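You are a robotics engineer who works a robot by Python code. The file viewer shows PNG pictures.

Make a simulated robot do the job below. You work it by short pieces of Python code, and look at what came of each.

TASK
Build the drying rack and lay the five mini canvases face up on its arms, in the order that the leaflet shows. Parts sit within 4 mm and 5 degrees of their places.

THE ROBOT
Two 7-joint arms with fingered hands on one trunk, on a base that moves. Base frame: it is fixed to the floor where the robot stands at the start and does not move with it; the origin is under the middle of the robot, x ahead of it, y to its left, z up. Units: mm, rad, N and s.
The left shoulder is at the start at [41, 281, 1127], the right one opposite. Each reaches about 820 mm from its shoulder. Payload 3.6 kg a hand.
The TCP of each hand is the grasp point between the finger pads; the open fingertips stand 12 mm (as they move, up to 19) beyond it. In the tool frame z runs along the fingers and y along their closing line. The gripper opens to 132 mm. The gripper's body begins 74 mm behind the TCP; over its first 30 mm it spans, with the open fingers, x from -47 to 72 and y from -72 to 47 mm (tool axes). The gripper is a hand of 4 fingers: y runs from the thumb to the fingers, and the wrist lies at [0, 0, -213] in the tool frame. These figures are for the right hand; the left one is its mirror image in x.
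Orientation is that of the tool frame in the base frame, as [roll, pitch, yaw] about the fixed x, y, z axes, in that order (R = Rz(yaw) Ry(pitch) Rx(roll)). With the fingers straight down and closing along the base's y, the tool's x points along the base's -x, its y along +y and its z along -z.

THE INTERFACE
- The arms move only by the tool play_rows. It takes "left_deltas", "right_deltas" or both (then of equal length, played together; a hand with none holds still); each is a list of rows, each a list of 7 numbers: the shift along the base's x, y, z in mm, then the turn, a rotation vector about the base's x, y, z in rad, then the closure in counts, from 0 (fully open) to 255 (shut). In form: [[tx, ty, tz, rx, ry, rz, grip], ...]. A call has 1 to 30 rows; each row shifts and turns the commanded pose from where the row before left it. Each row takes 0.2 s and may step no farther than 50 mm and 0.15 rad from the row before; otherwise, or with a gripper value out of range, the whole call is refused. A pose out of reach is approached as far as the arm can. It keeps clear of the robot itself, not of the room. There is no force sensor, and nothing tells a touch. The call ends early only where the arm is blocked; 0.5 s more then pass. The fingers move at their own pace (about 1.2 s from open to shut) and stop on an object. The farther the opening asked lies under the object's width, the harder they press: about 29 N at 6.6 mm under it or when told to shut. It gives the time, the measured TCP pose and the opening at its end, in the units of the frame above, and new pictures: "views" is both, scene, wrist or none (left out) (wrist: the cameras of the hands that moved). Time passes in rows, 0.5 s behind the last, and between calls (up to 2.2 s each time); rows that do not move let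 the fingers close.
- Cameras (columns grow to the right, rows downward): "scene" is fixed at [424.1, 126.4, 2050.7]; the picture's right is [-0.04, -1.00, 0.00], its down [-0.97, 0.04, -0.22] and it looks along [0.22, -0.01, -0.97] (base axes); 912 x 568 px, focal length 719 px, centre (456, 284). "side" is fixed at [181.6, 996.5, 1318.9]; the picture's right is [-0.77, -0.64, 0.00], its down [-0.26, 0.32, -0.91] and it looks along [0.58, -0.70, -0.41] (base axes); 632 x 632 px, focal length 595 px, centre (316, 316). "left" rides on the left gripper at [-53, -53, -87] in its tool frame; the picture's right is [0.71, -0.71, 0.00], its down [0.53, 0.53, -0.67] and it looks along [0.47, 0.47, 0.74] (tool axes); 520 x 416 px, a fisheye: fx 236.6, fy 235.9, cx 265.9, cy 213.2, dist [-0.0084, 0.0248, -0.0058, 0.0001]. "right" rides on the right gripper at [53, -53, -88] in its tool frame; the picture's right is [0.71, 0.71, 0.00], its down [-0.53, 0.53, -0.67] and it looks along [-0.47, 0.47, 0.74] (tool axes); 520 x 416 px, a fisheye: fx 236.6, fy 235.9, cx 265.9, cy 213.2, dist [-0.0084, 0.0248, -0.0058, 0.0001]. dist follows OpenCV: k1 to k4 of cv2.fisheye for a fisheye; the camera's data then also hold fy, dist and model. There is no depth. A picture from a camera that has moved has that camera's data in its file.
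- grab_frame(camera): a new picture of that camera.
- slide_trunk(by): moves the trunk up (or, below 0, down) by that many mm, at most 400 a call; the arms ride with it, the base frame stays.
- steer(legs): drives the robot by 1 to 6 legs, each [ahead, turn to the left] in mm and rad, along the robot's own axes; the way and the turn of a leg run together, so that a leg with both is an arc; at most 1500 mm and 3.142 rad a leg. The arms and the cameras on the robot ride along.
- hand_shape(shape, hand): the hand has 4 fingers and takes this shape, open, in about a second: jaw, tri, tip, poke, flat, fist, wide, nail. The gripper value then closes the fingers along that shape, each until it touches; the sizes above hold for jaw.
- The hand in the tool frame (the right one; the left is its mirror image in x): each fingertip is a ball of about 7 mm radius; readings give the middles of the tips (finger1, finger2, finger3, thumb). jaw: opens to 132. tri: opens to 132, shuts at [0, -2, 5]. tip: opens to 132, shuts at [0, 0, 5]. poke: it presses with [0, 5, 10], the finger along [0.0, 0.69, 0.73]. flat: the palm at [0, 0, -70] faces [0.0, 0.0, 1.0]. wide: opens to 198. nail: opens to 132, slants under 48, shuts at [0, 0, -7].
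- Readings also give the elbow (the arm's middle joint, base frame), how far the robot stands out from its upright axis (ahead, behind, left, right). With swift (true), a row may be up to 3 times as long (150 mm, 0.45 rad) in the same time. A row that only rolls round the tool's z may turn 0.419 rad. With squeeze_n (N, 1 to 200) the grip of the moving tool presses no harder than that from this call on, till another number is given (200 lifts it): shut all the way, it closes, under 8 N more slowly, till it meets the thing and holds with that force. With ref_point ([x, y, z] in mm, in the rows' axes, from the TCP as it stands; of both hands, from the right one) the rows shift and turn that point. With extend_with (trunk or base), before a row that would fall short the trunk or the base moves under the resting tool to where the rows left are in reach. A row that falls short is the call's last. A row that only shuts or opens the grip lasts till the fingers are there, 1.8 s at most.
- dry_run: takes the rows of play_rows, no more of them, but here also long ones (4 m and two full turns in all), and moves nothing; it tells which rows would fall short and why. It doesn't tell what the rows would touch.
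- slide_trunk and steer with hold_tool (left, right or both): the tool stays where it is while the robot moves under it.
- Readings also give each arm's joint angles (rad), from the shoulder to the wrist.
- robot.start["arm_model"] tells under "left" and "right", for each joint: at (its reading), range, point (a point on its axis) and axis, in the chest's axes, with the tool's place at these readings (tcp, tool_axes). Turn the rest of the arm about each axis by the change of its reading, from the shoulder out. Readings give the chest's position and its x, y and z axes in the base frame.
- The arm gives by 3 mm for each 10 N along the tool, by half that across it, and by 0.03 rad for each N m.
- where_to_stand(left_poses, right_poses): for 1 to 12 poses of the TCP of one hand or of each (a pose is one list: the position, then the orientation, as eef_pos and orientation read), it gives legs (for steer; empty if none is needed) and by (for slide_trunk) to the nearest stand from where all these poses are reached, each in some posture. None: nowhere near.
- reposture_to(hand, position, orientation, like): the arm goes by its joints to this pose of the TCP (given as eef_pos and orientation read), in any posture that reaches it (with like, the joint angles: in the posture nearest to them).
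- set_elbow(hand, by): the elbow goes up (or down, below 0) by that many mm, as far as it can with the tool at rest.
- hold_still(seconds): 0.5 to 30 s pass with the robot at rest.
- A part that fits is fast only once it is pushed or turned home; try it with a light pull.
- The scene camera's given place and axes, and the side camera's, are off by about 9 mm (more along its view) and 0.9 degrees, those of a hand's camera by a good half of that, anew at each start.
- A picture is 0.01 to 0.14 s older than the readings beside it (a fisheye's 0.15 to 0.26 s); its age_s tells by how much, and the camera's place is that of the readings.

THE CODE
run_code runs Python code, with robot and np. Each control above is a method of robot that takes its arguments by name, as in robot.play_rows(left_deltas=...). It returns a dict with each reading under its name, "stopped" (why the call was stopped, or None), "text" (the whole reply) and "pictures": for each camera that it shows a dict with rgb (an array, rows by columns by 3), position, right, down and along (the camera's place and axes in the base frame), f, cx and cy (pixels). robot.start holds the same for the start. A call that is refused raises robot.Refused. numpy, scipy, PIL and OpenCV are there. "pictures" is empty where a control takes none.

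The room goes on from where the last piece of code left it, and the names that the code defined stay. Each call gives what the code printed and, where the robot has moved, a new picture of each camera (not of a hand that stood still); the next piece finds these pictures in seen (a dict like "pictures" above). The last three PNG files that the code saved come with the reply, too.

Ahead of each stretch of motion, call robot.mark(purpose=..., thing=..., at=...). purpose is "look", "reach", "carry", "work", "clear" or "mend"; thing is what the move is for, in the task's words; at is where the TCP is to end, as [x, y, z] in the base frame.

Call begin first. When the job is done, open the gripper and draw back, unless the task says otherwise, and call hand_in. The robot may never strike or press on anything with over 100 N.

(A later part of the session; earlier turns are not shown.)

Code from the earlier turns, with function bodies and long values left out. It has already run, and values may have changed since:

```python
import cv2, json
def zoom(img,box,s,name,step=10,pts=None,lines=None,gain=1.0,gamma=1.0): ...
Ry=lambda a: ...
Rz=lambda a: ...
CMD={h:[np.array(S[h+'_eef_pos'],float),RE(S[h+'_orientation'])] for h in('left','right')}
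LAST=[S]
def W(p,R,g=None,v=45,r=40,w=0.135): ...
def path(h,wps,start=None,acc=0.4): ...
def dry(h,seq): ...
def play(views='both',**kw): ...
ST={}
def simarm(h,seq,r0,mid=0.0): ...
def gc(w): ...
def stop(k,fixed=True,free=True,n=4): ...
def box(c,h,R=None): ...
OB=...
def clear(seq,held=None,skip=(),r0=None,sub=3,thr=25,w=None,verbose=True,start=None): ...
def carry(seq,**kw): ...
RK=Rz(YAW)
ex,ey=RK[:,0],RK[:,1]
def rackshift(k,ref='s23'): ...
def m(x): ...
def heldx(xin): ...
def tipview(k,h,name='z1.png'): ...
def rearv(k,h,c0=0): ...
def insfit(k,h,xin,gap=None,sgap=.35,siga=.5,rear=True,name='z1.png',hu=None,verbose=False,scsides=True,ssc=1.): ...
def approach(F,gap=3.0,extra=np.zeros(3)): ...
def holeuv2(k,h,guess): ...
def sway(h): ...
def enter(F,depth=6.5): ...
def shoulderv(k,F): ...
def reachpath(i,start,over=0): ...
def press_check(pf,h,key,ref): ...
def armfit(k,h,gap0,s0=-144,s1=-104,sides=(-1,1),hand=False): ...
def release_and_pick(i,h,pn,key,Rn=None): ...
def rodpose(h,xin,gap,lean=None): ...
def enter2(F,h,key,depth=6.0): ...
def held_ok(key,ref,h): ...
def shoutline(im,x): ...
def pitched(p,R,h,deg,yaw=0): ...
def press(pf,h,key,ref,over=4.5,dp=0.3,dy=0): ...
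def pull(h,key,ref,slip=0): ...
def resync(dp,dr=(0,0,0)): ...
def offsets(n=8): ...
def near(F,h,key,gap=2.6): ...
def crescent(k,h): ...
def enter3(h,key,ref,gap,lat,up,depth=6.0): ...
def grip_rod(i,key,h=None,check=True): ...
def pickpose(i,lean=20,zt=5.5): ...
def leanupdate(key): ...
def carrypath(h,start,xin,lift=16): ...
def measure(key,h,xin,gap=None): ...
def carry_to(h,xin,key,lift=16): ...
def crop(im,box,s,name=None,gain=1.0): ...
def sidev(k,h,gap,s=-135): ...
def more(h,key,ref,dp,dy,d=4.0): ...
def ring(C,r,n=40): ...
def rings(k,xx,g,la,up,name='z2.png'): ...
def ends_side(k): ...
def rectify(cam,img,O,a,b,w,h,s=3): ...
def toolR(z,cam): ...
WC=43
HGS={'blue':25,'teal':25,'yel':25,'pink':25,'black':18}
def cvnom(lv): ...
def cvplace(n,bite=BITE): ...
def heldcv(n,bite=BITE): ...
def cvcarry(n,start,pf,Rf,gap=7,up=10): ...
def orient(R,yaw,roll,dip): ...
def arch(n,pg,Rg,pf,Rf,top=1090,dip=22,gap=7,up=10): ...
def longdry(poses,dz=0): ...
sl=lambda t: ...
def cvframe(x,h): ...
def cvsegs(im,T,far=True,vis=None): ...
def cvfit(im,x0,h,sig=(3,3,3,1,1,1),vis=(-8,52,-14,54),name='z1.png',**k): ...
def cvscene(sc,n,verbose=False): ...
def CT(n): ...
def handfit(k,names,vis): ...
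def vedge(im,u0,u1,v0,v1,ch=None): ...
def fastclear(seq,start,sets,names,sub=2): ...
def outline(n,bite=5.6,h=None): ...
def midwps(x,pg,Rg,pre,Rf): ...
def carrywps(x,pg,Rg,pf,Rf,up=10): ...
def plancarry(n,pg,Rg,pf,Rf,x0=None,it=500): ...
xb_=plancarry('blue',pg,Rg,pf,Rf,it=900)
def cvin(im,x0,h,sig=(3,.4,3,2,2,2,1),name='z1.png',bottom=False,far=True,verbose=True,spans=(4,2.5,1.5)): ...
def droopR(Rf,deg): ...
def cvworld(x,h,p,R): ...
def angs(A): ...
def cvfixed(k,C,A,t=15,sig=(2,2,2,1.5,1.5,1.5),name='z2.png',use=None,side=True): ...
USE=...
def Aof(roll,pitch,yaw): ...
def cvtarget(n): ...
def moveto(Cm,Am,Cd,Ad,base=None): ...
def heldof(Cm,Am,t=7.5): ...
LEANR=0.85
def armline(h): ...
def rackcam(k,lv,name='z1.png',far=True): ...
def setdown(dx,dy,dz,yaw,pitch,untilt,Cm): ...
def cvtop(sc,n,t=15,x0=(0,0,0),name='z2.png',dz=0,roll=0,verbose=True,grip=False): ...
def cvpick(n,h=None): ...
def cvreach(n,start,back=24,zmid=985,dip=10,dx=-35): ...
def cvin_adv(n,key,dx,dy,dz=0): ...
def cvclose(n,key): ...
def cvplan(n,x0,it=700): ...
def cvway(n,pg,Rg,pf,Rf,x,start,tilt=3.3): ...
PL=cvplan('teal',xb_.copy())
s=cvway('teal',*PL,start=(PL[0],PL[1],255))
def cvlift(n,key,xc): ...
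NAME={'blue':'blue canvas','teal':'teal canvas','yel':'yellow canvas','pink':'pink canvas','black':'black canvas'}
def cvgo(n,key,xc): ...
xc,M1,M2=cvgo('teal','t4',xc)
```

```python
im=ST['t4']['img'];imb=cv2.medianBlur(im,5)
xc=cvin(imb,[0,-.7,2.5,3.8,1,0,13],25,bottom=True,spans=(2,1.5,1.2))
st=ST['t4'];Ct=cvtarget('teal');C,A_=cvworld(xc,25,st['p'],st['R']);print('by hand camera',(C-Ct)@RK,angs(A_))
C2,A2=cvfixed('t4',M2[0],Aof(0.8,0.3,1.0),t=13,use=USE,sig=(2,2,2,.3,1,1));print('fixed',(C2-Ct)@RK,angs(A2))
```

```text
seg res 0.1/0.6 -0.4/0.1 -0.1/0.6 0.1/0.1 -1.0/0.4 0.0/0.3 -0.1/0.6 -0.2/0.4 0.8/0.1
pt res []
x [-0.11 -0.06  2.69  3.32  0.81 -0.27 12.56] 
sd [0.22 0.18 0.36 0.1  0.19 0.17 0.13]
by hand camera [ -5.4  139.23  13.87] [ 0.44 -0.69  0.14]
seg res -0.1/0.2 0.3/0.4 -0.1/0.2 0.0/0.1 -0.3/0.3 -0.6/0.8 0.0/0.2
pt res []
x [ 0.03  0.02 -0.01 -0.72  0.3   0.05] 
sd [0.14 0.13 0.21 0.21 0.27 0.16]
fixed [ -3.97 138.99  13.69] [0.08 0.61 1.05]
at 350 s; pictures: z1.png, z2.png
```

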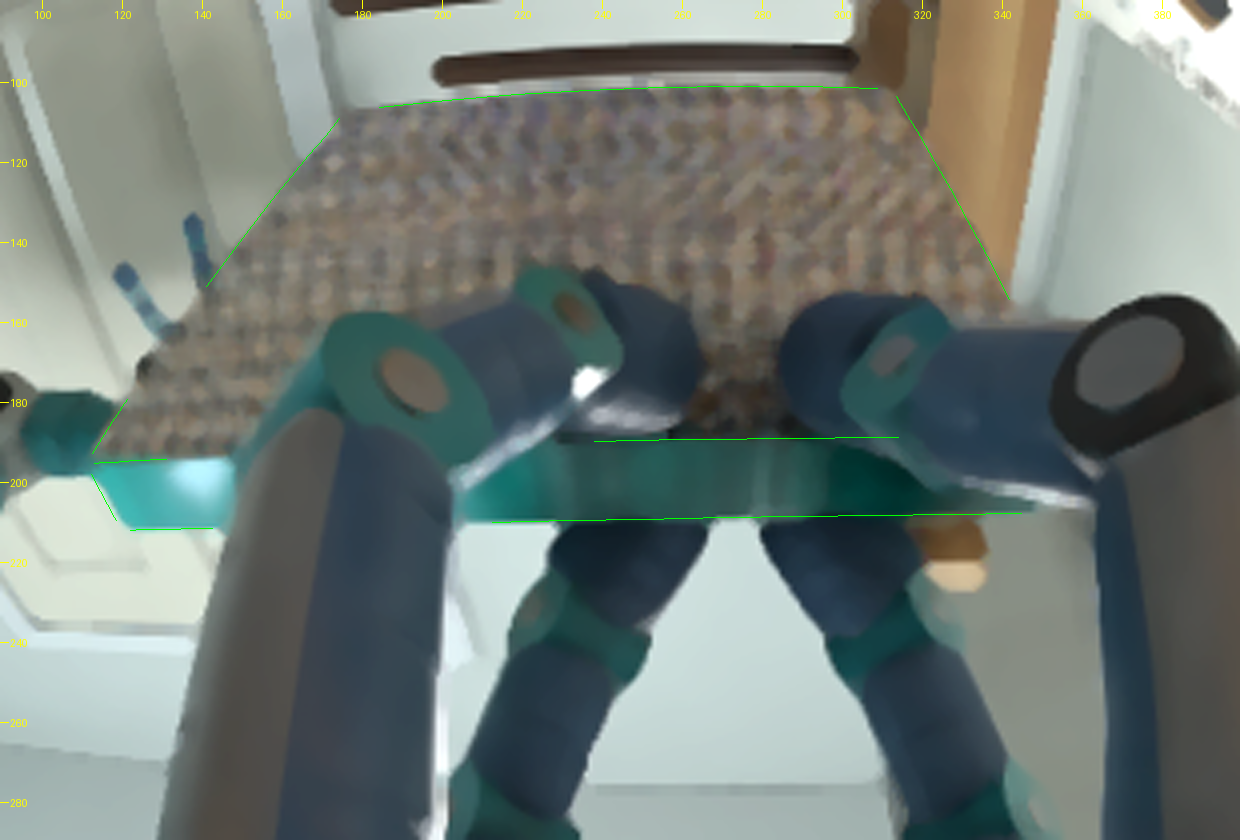

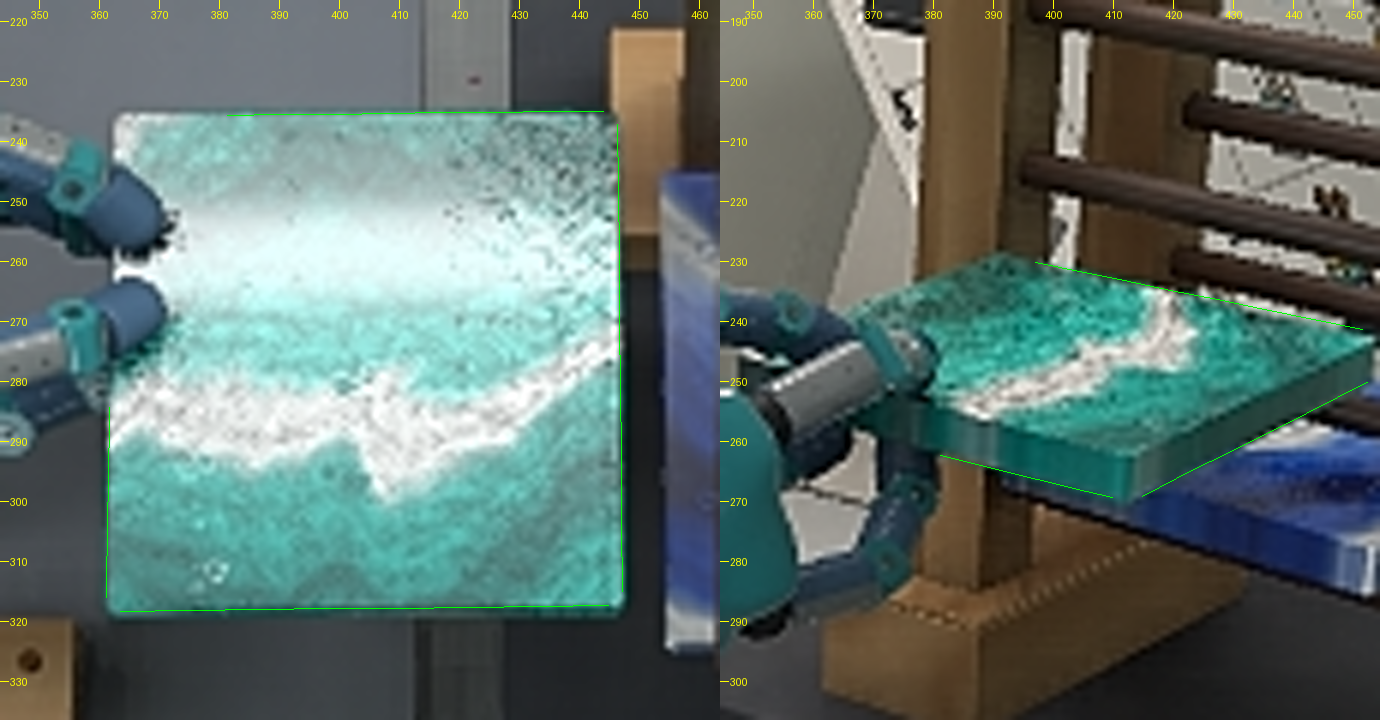

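```python
def cvslide(n,key,Cm,Am,xc,roll=0.6,zin=10.5,hover=5.0,yaw=-0.5,xin=-4):
    Ct=cvtarget(n);Ad=Aof(roll,-LEANR,yaw);OB.pop(n,None)
    Ps=[moveto(Cm,Am,Ct+y*ey+x*ex+[0,0,z],Ad) for x,y,z in [(xin,112,zin),(xin*.5,22,zin-1.5),(0,2.5,hover)]]
    s=path('left',[W(*Ps[0],v=30,r=12),W(*Ps[1],v=34,r=10),W(*Ps[2],v=16)]);s+=s[-1:]*2
    clear(s,held=heldof(Cm,Am),w=18,thr=25);t=dry('left',s);assert t.startswith('every'),t
    return s
def cvhover(n,key,s,xc,roll=0.6,hover=5.0):
    r=carry(s);c,im=stop(key,n=12);st=ST[key];Ct=cvtarget(n)
    x=cvin(cv2.medianBlur(im,5),xc,HGS[n],bottom=True,spans=(2,1.5,1.2),verbose=False);print('in hand',x)
    C,A_=cvworld(x,HGS[n],st['p'],st['R']);print('by hand camera and arm',(C-Ct)@RK,angs(A_))
    xt=cvtop(st['sc'],n,t=13,grip=True,dz=((C-Ct)@RK)[2],roll=roll,x0=(0,2.5,-.5));return x,(C,A_),xt
Cm=Ct+RK@[-4.2,139.1,13.8];Am=Aof(0.4,-0.3,0.9)
s=cvslide('teal','t5',Cm,Am,xc)
xc,M1,xt=cvhover('teal','t5',s,xc)
```

```text
rows 9 {('held', 'postL'): (10.4, 6), ('held', 'armL4'): (3.4, 6), ('held', 'armL3'): (13.3, 1), ('held', 'postR'): (11.2, 6), ('held', 'armR4'): (2.5, 8), ('held', 'armR3'): (15.6, 4), ('hand', 'armL4'): (4.4, 8), ('hand', 'armL3'): (12.8, 8), ('hand', 'cvblue'): (19.1, 6), ('hand', 'postL'): (24.9, 8)} 
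 margins [1.54 1.25 1.12 1.04 0.53 1.06 0.52] ikerr 0.0 qend [ 0.64  0.85 -1.45  1.27 -2.2  -0.84  2.46] elbow [ 667.  522. 1193.]
log 144 rows 9
left t 352.5 stop None cmd [700.77 116.05 993.73] read-cmd [ 3.43 -1.35  0.47] rot mrad [ 5.25 -0.09  6.26] w 21.3
  cam in cmd tool [-49.98 -54.39 -86.18] fk-cmd [ 2.01 -1.94  4.15]
  q [ 0.58  0.85 -1.33  1.28 -2.31 -0.78  2.51] elbow [658.3, 530.1, 1182.8] chest [190.3, 314.8, 1361.5]
in hand [-1.93  1.03  5.67  2.95  1.57  0.81 12.7 ]
by hand camera and arm [1.79 4.61 4.18] [ 0.17 -2.34 -1.63]
seg res 0.0/0.6 -0.7/0.1 -0.1/0.2 0.0/0.1 0.3/0.1
pt res []
x [ 1.07  2.84 -0.57] 
sd [0.13 0.26 0.31]
at 352 s; pictures: scene, left, side, z1.png, z2.png
```

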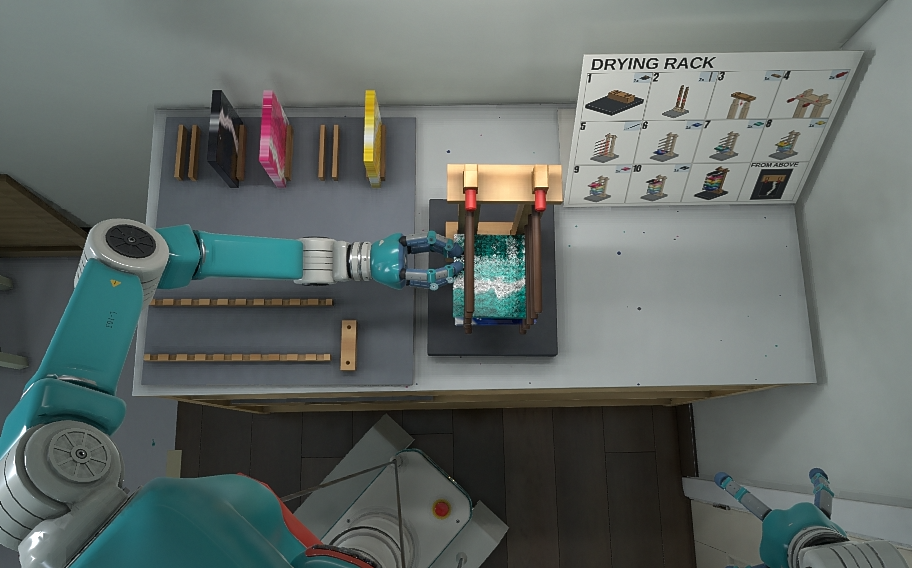

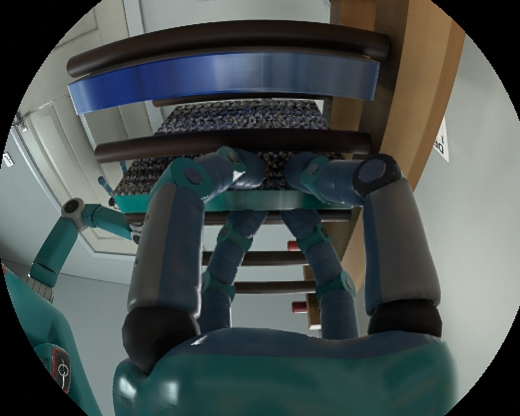

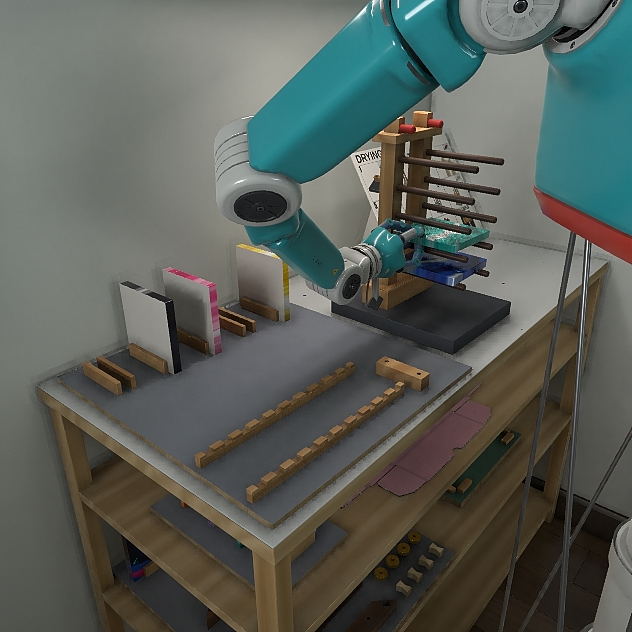

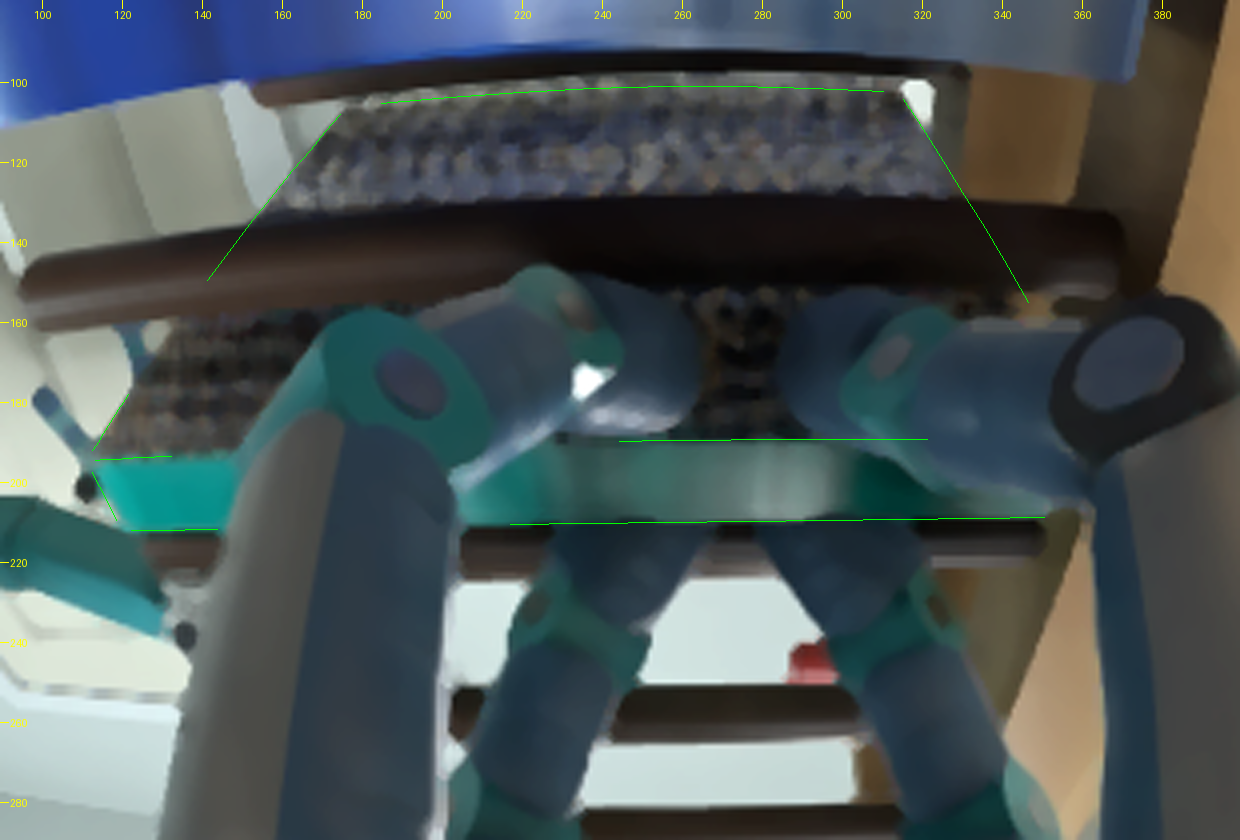

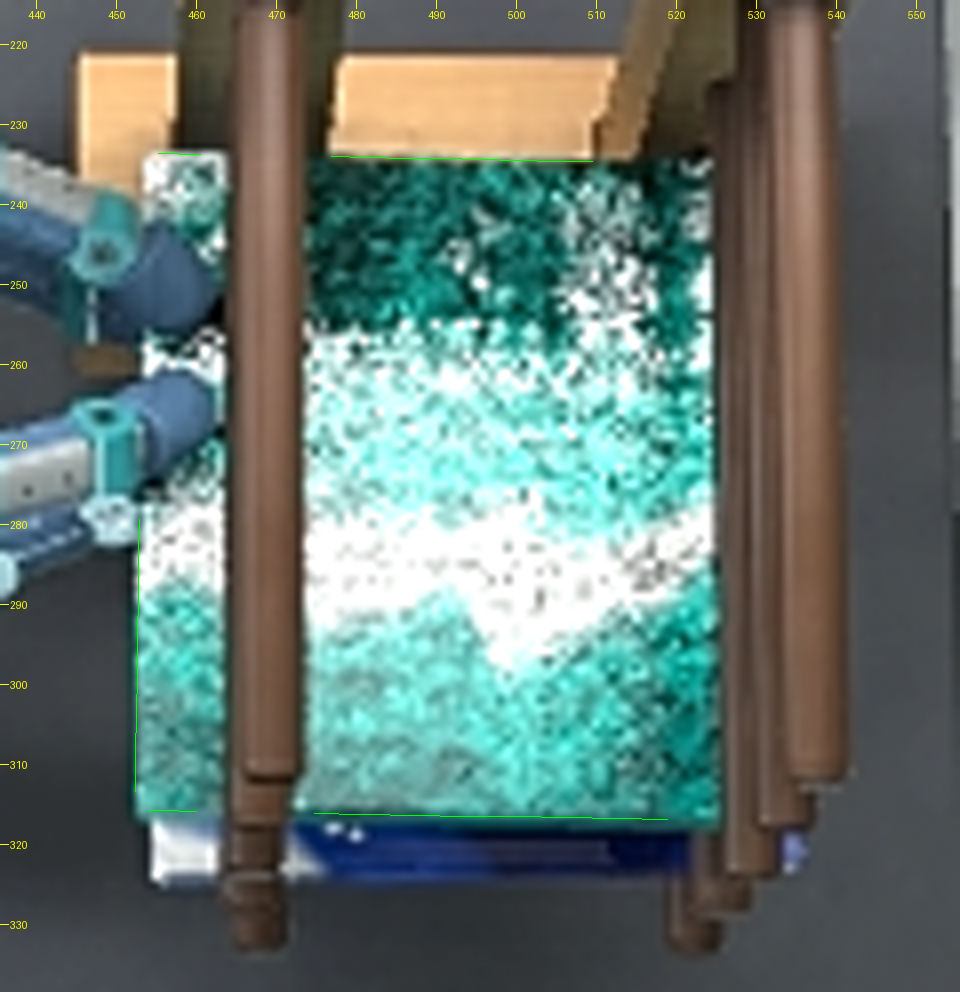

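```python
def cvdown(n,key,xt,dz,yawgoal=-0.5,untilt=1.8,ygoal=0.2):
    Ct=cvtarget(n);p0,R0=CMD['left'][0].copy(),CMD['left'][1].copy();dR=Rz(yawgoal-xt[2])
    p1=Ct+dR@(p0-Ct)-xt[0]*ex-(xt[1]-ygoal)*ey;R1=dR@R0
    s=[(p1+[0,0,dz*.2],R1,255),(p1+[0,0,dz*.6],droopR(R1,-untilt*.3),255),(p1+[0,0,dz],droopR(R1,-untilt),255)];s+=s[-1:]*2
    clear(s,w=18,thr=15);r=carry(s);c,im=stop(key,n=12,free=False)
    zoom(im,(90,80,400,290),4,'z1.png',step=20,gain=1.6)
    print('arm edge',vedge(im,270,280,125,150,1),'strip',vedge(im,268,280,183,199,1),vedge(im,268,280,205,216,1),'(blue at rest in the grip: 141.5, 193, 214)')
    return cvtop(ST[key]['sc'],n,t=13,grip=True)
xt=cvdown('teal','t6',xt,-5.2)
```

```text
rows 5 {('hand', 'armL4'): (0.6, 2), ('hand', 'armL3'): (11.6, 0), ('hand', 'cvblue'): (13.9, 2)} 
 margins [1.73 1.23 1.14 1.23 0.57 1.21 0.5 ] ikerr 0.0 qend [ 0.62  0.85 -1.42  1.28 -2.22 -0.79  2.46] elbow [ 666.  523. 1191.]
log 145 rows 5
left t 354.0 stop None cmd [699.52 113.48 988.53] read-cmd [ 2.88 -1.18  1.07] rot mrad [-1.38 -1.08  6.19] w 21.2
  cam in cmd tool [-50.65 -53.53 -86.98] fk-cmd [ 3.2 -0.4  2.4]
  q [ 0.58  0.84 -1.33  1.28 -2.3  -0.75  2.51] elbow [660.2, 529.1, 1185.7] chest [190.3, 314.9, 1361.5]
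arm edge 140.76 strip 189.57 213.73 (blue at rest in the grip: 141.5, 193, 214)
seg res 0.3/0.6 -1.0/0.0 -0.0/0.2 -0.0/0.2 0.1/0.0
pt res []
x [-0.31  0.34 -0.67] 
sd [0.15 0.22 0.26]
at 354 s; pictures: scene, left, side, z1.png, z2.png
```

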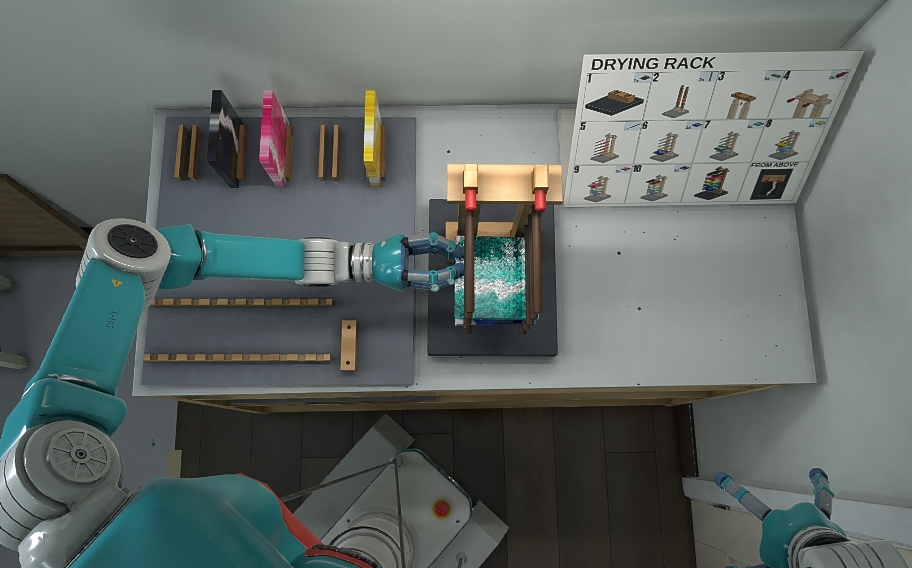

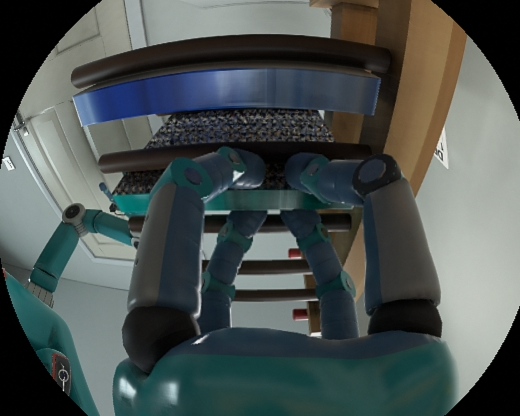

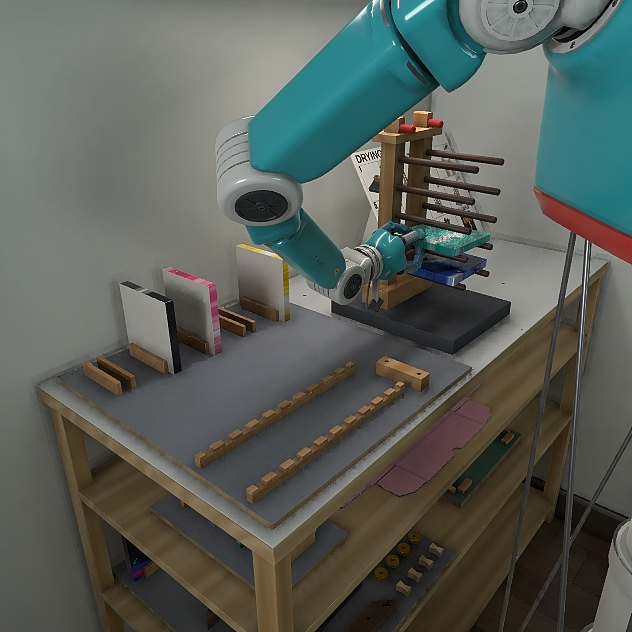

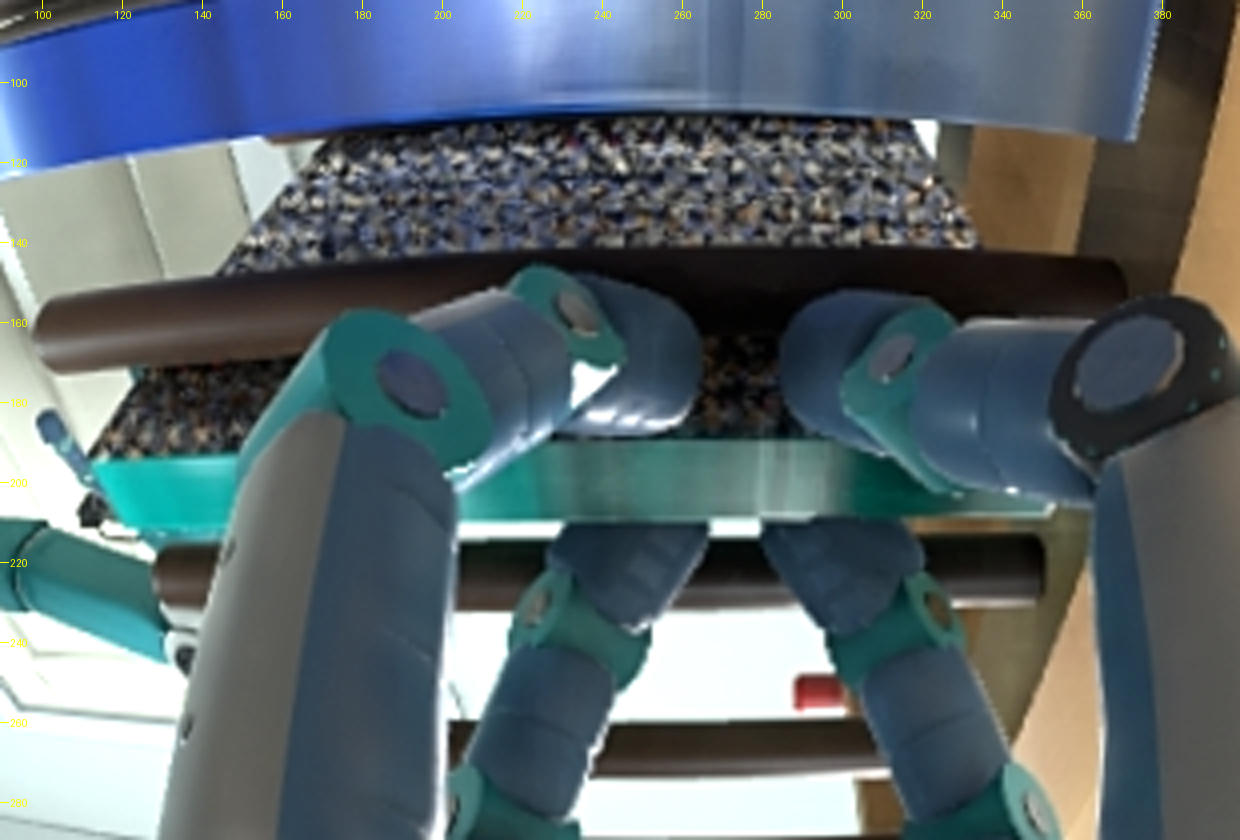

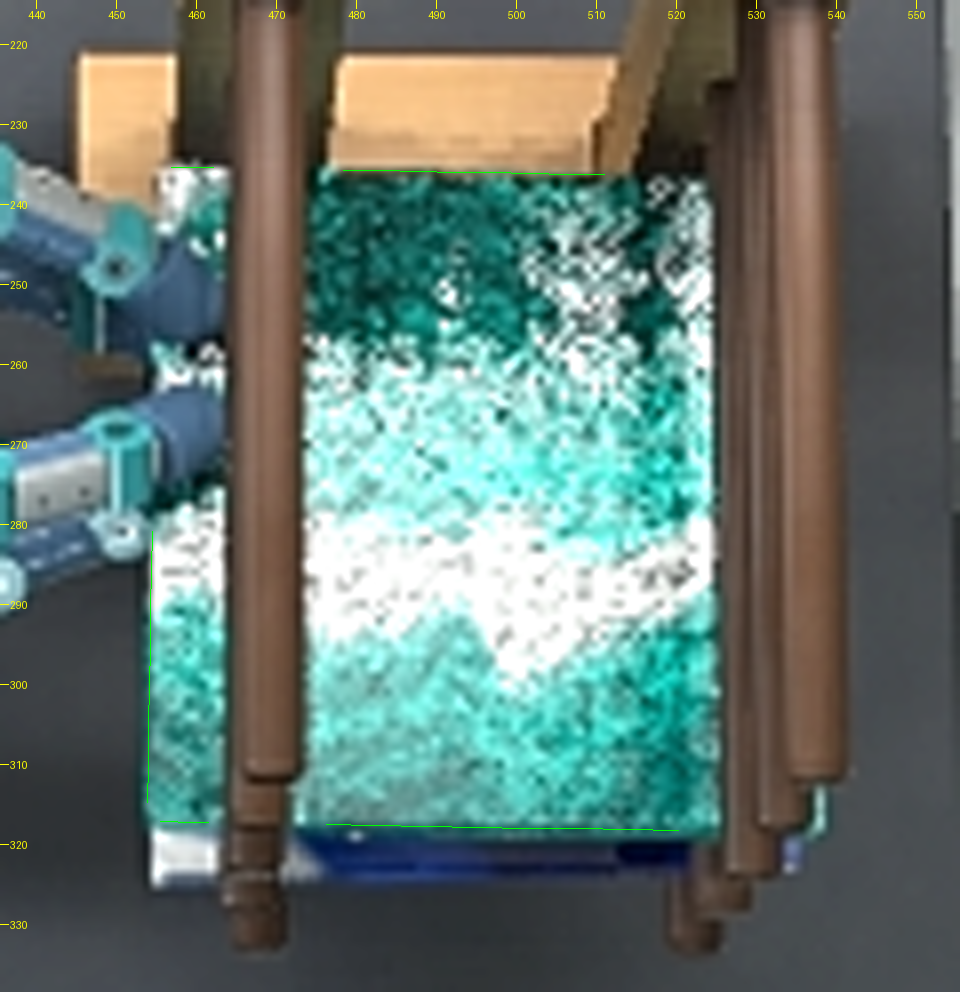

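```python
OB['cvteal']=box(cvtarget('teal'),[63.5,63.5,7.5])
p0,R0=CMD['left'][0].copy(),CMD['left'][1].copy();rel=[(p0,R0,gc(WC))]
s=cvreach('yel',rel[-1]);f=clear(s,start=rel[-1],thr=35)
print(dry('left',rel+s+s[-1:]*2))
for q,a in zip(s,simarm('left',s,LAST[0],0)): print(q[0].round(),q[1][:,2].round(2),a[0].round(2))
```

```text
rows 20 {('hand', 'postL'): (18.6, 0), ('hand', 'armL5'): (28.0, 0), ('hand', 'armL4'): (3.6, 0), ('hand', 'armL3'): (9.8, 0), ('hand', 'cvblue'): (7.5, 0), ('hand', 'cvteal'): (3.8, 0), ('arm', 'holder'): (3.1, 18), ('arm', 'table'): (23.8, 19), ('arm', 'railN'): (41.6, 17), ('hand', 'holder'): (13.1, 18), ('arm', 'railF'): (32.9, 19), ('hand', 'yel'): (16.1, 19), ('hand', 'table'): (33.8, 19), ('arm', 'slab'): (53.3, 19)} 
 margins [1.33 0.8  1.19 0.82 0.58 0.66 0.51] ikerr 0.0 qend [ 0.4   0.4  -0.91  0.92 -1.05 -1.31 -0.15] elbow [ 569.  469. 1099.]
every row is in reach
[700. 120. 989.] [-0.05 -1.    0.02] [ 0.57  0.86 -1.34  1.29 -2.31 -0.76  2.5 ]
[700. 138. 990.] [-0.04 -1.    0.02] [ 0.54  0.9  -1.34  1.34 -2.31 -0.77  2.49]
[704. 176. 989.] [ 0.01 -1.   -0.04] [ 0.46  1.   -1.29  1.47 -2.26 -0.71  2.4 ]
[711. 180. 988.] [ 0.1  -0.99 -0.09] [ 0.38  1.02 -1.18  1.55 -2.16 -0.58  2.19]
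[719. 176. 987.] [ 0.19 -0.97 -0.12] [ 0.29  0.98 -1.03  1.6  -2.04 -0.45  1.93]
[728. 173. 986.] [ 0.29 -0.95 -0.15] [ 0.17  0.89 -0.83  1.64 -1.9  -0.31  1.6 ]
[736. 172. 985.] [ 0.38 -0.91 -0.17] [ 0.01  0.69 -0.52  1.66 -1.75 -0.09  1.16]
[745. 173. 982.] [ 0.47 -0.86 -0.19] [-0.1   0.34 -0.16  1.67 -2.02  0.2   1.  ]
[754. 175. 979.] [ 0.55 -0.81 -0.2 ] [-0.11  0.18 -0.05  1.67 -2.26  0.26  0.98]
[764. 179. 975.] [ 0.64 -0.74 -0.21] [-0.11  0.05  0.04  1.66 -2.43  0.26  0.94]
[774. 184. 970.] [ 0.71 -0.67 -0.21] [-0.09 -0.05  0.11  1.64 -2.58  0.23  0.89]
[784. 190. 965.] [ 0.78 -0.59 -0.2 ] [-0.07 -0.15  0.19  1.61 -2.71  0.18  0.82]
[793. 198. 959.] [ 0.84 -0.51 -0.19] [-0.04 -0.23  0.27  1.56 -2.82  0.1   0.75]
[801. 207. 953.] [ 0.89 -0.43 -0.17] [ 0.01 -0.3   0.36  1.51 -2.84  0.01  0.6 ]
[809. 217. 946.] [ 0.93 -0.34 -0.14] [ 0.06 -0.35  0.44  1.44 -2.84 -0.1   0.46]
[816. 229. 939.] [ 0.96 -0.24 -0.11] [ 0.11 -0.37  0.52  1.35 -2.84 -0.23  0.34]
[824. 240. 931.] [ 0.99 -0.15 -0.07] [ 0.16 -0.37  0.58  1.25 -2.84 -0.38  0.24]
[837. 250. 922.] [ 1.   -0.07 -0.02] [ 0.24 -0.33  0.65  1.08 -2.84 -0.55  0.16]
[854. 251. 916.] [ 1.   -0.04  0.  ] [ 0.32 -0.27  0.68  0.94 -2.84 -0.64  0.15]
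[861. 251. 916.] [ 1.   -0.04 -0.  ] [ 0.33 -0.25  0.69  0.91 -2.83 -0.65  0.15]
at 354 s; pictures: scene, side
```

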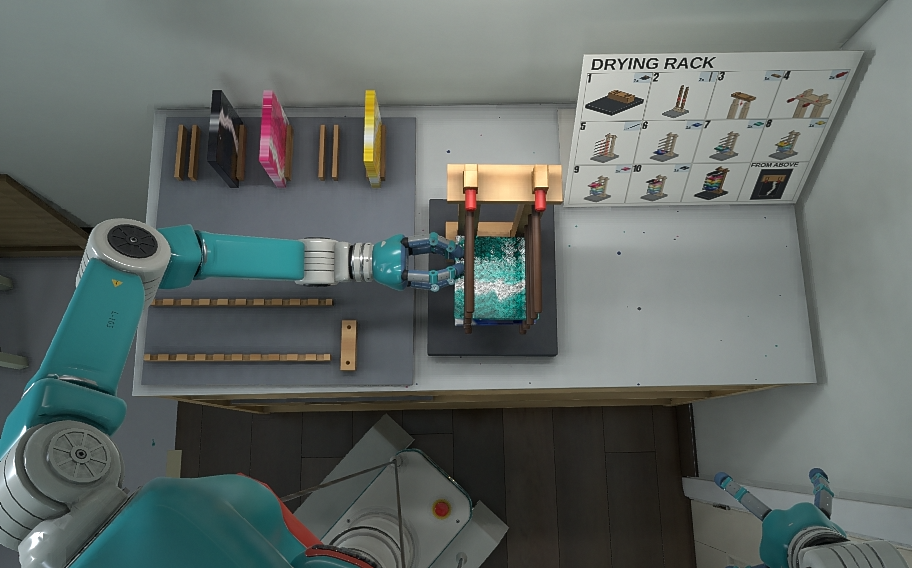

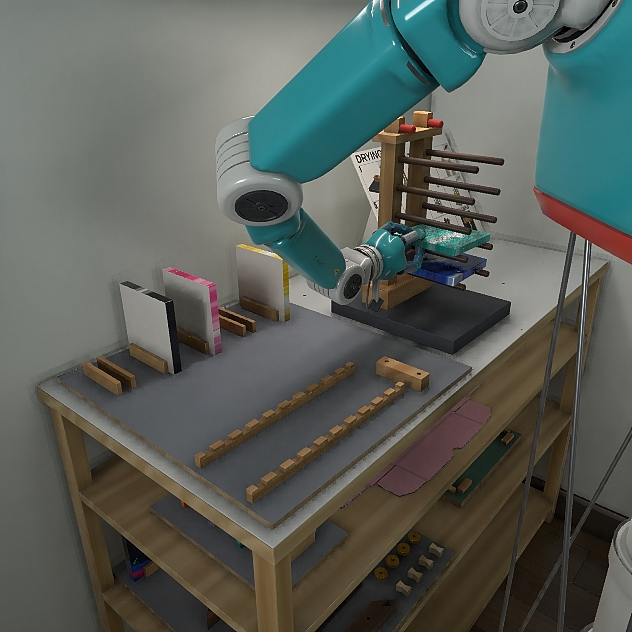

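```python
def cvreach(n,start,back=24,dip=-3,dx=-15,dy=25,zs=(.45,.8)):
    p,R,g=start;pg,Rg=cvpick(n);w1=pg-(back+30)*ex-213*Rg[:,2]
    wp=[W(p+22*ey+[0,0,1.0],R,gc(WC),v=18,r=10),W(p+72*ey+[0,0,0],orient(Rg,88,88,-1),r=35)]
    w0=wp[-1]['p']-213*wp[-1]['R'][:,2]
    for t,yaw,roll,zf in [(.33,60,60,zs[0]),(.7,28,28,zs[1])]:
        Rm=orient(Rg,yaw,roll,dip);w=w0+(w1-w0)*t+(dx*ex+dy*ey)*np.sin(np.pi*t);q=w+213*Rm[:,2];q[2]=p[2]+(pg[2]+28-p[2])*zf;wp.append(W(q,Rm,r=80,w=.14))
    wp+=[W(pg-(back+32)*ex+[0,-3,14],orient(Rg,3,3,0),r=40,w=.14),W(pg-(back+14)*ex+[0,0,2],Rg,v=30,r=8),W(pg-back*ex,Rg,v=18)]
    return path('left',wp,start=start)
def j6(s):
    for mid in (0,.01,.03):
        Q=np.array([a[0] for a in simarm('left',s,LAST[0],mid)]);print('  J6 max %.2f'%Q[:,5].max(),'largest step %.2f'%np.abs(np.diff(Q,axis=0)).max(),'end',Q[-1])
s=cvreach('yel',rel[-1]);f=clear(s,start=rel[-1],thr=35);j6(s)
print(dry('left',rel+s+s[-1:]*2));print([q[0].round().tolist() for q in s])
```

```text
rows 21 {('hand', 'postL'): (18.6, 0), ('hand', 'armL5'): (28.0, 0), ('hand', 'armL4'): (3.6, 0), ('hand', 'armL3'): (9.8, 0), ('hand', 'cvblue'): (7.4, 0), ('hand', 'cvteal'): (4.0, 0), ('arm', 'railF'): (32.9, 20), ('arm', 'holder'): (3.4, 20), ('arm', 'railN'): (38.7, 16), ('arm', 'table'): (23.8, 20), ('hand', 'holder'): (13.4, 20), ('hand', 'yel'): (16.1, 20), ('hand', 'table'): (33.8, 20), ('arm', 'slab'): (53.3, 20)} 
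 margins [1.29 0.7  1.19 0.88 0.58 0.82 0.51] ikerr 0.0 qend [ 0.31  0.3  -0.61  0.91 -1.32 -1.17 -0.21] elbow [ 538.  468. 1082.]
  J6 max -0.56 largest step 0.21 end [ 0.24  0.13 -0.21  0.91 -1.72 -0.97 -0.22]
  J6 max -0.69 largest step 0.20 end [ 0.31  0.3  -0.61  0.91 -1.32 -1.17 -0.21]
  J6 max -0.78 largest step 0.19 end [ 0.35  0.35 -0.76  0.91 -1.19 -1.24 -0.19]
every row is in reach
[[700.0, 120.0, 989.0], [700.0, 138.0, 989.0], [704.0, 178.0, 988.0], [715.0, 186.0, 984.0], [727.0, 186.0, 980.0], [738.0, 186.0, 977.0], [749.0, 187.0, 973.0], [760.0, 189.0, 970.0], [770.0, 192.0, 966.0], [779.0, 196.0, 964.0], [788.0, 201.0, 961.0], [797.0, 205.0, 958.0], [805.0, 210.0, 955.0], [812.0, 216.0, 952.0], [817.0, 223.0, 948.0], [821.0, 229.0, 943.0], [824.0, 237.0, 939.0], [827.0, 244.0, 934.0], [837.0, 250.0, 925.0], [854.0, 251.0, 917.0], [861.0, 251.0, 916.0]]
at 354 s; pictures: scene, side
```

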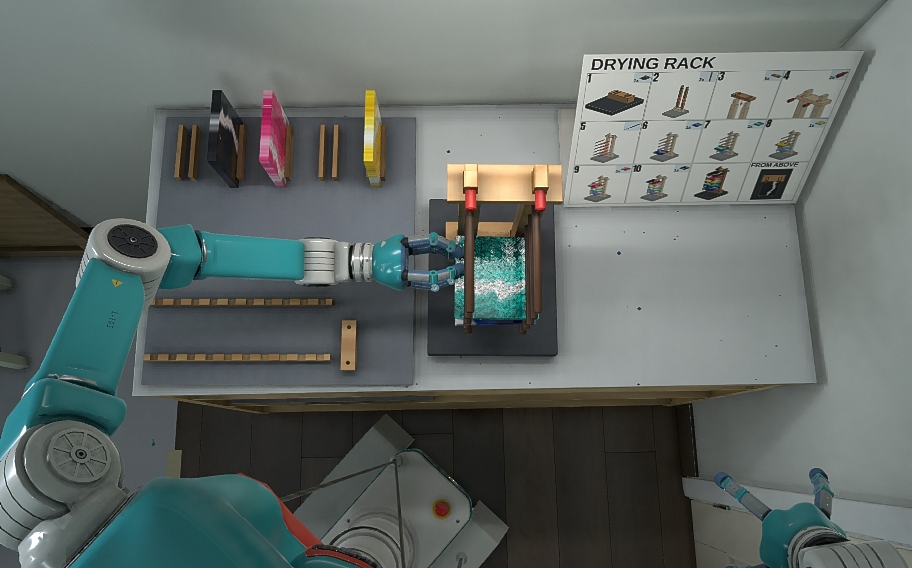

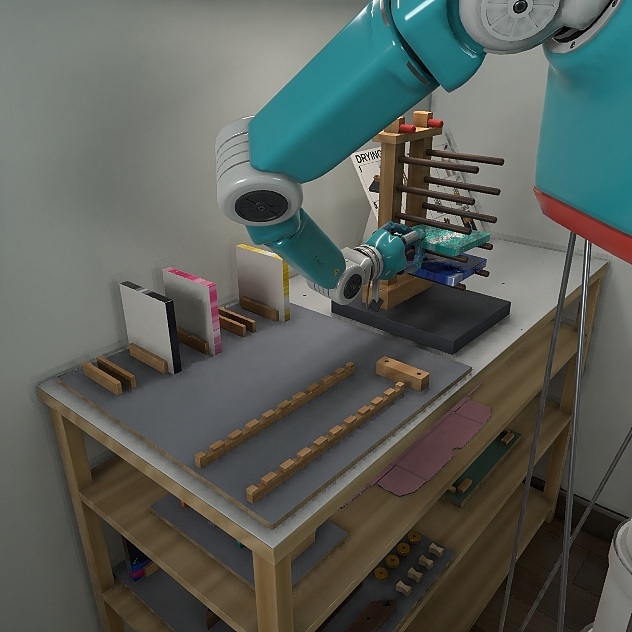

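```python
def cvnext(prev,n,key,rel,s):
    robot.mark(purpose='clear',thing=NAME[prev],at=list(map(float,s[2][0])))
    r=play(left=rel,views='none');assert r['left_gripper_width']>38
    robot.mark(purpose='reach',thing=NAME[n],at=list(map(float,cvpick(n)[0])))
    r=play(left=s+s[-1:]*2);c,im=stop(key,n=10);rackshift(key,'s44');st=ST[key]
    print(prev,'lies at',cvtop(st['sc'],prev,verbose=False))
    print('edge by arm',(CT(n)(0,0,HGS[n])-st['pr'])@RK,(CT(n)(0,0,HGS[n])-st['pc']-[2.3,-.4,0])@RK)
    h=HGS[n];x=cvfit(im,[22.5,0,0,0,0,0],h,vis=(h-17,h+11,h-40,h+28),sig=(3,1.5,3,1,1,1));return x
for k in ('c0','t0'): print(k,cvfit(ST[k]['img'],[22.5,0,0,0,0,0],25,vis=(8,36,-15,53),sig=(3,1.5,3,1,1,1),name=None))
x=cvnext('teal','yel','y0',rel,s)
```

```text
seg res -0.0/0.0 0.0/0.1 0.0/0.1 -0.1/0.2
pt res []
x [22.36 -0.82  1.82  0.64  0.28  0.18] 
sd [0.69 0.44 0.84 0.14 0.46 0.34]
c0 [22.36 -0.82  1.82  0.64  0.28  0.18]
seg res -0.0/0.0 0.1/0.2 0.0/0.2 0.0/0.1
pt res []
x [25.4  -0.19  1.88  0.78  0.23 -0.02] 
sd [0.73 0.45 0.85 0.15 0.46 0.34]
t0 [25.4  -0.19  1.88  0.78  0.23 -0.02]
log 146 rows 1
left t 355.2 stop None cmd [699.52 113.48 988.53] read-cmd [ 2.88 -1.18  1.07] rot mrad [-2.03  0.93  4.47] w 43.4
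  q [ 0.58  0.84 -1.33  1.28 -2.3  -0.75  2.51] elbow [660.2, 529.1, 1185.7] chest [190.3, 314.9, 1361.5]
log 147 rows 23
left t 359.9 stop None cmd [860.84 250.64 916.15] read-cmd [ 2.46 -1.94  0.45] rot mrad [ 3.37 -0.69  0.45] w 42.0
  cam in cmd tool [-51.89 -52.52 -86.21] fk-cmd [ 2.59 -0.71  2.79]
  q [ 0.24  0.11 -0.17  0.91 -1.75 -0.95 -0.23] elbow [492.8, 449.4, 1065.2] chest [190.1, 314.9, 1361.5]
shift px: left top [0.16 3.06] right top [0.08 3.06] slab [-0.62 -0.41] [-0.67  4.38]
teal lies at [-2.2   1.    1.78]
edge by arm [22.48  1.53 -0.45] [22.7  -0.01  0.  ]
seg res -0.0/0.1 0.1/0.2 -0.1/0.4 0.0/0.1
pt res []
x [24.6  -0.65  2.15  0.57  0.2  -0.12] 
sd [0.72 0.45 0.84 0.15 0.46 0.34]
at 360 s; pictures: scene, left, side, z2.png, z1.png
```

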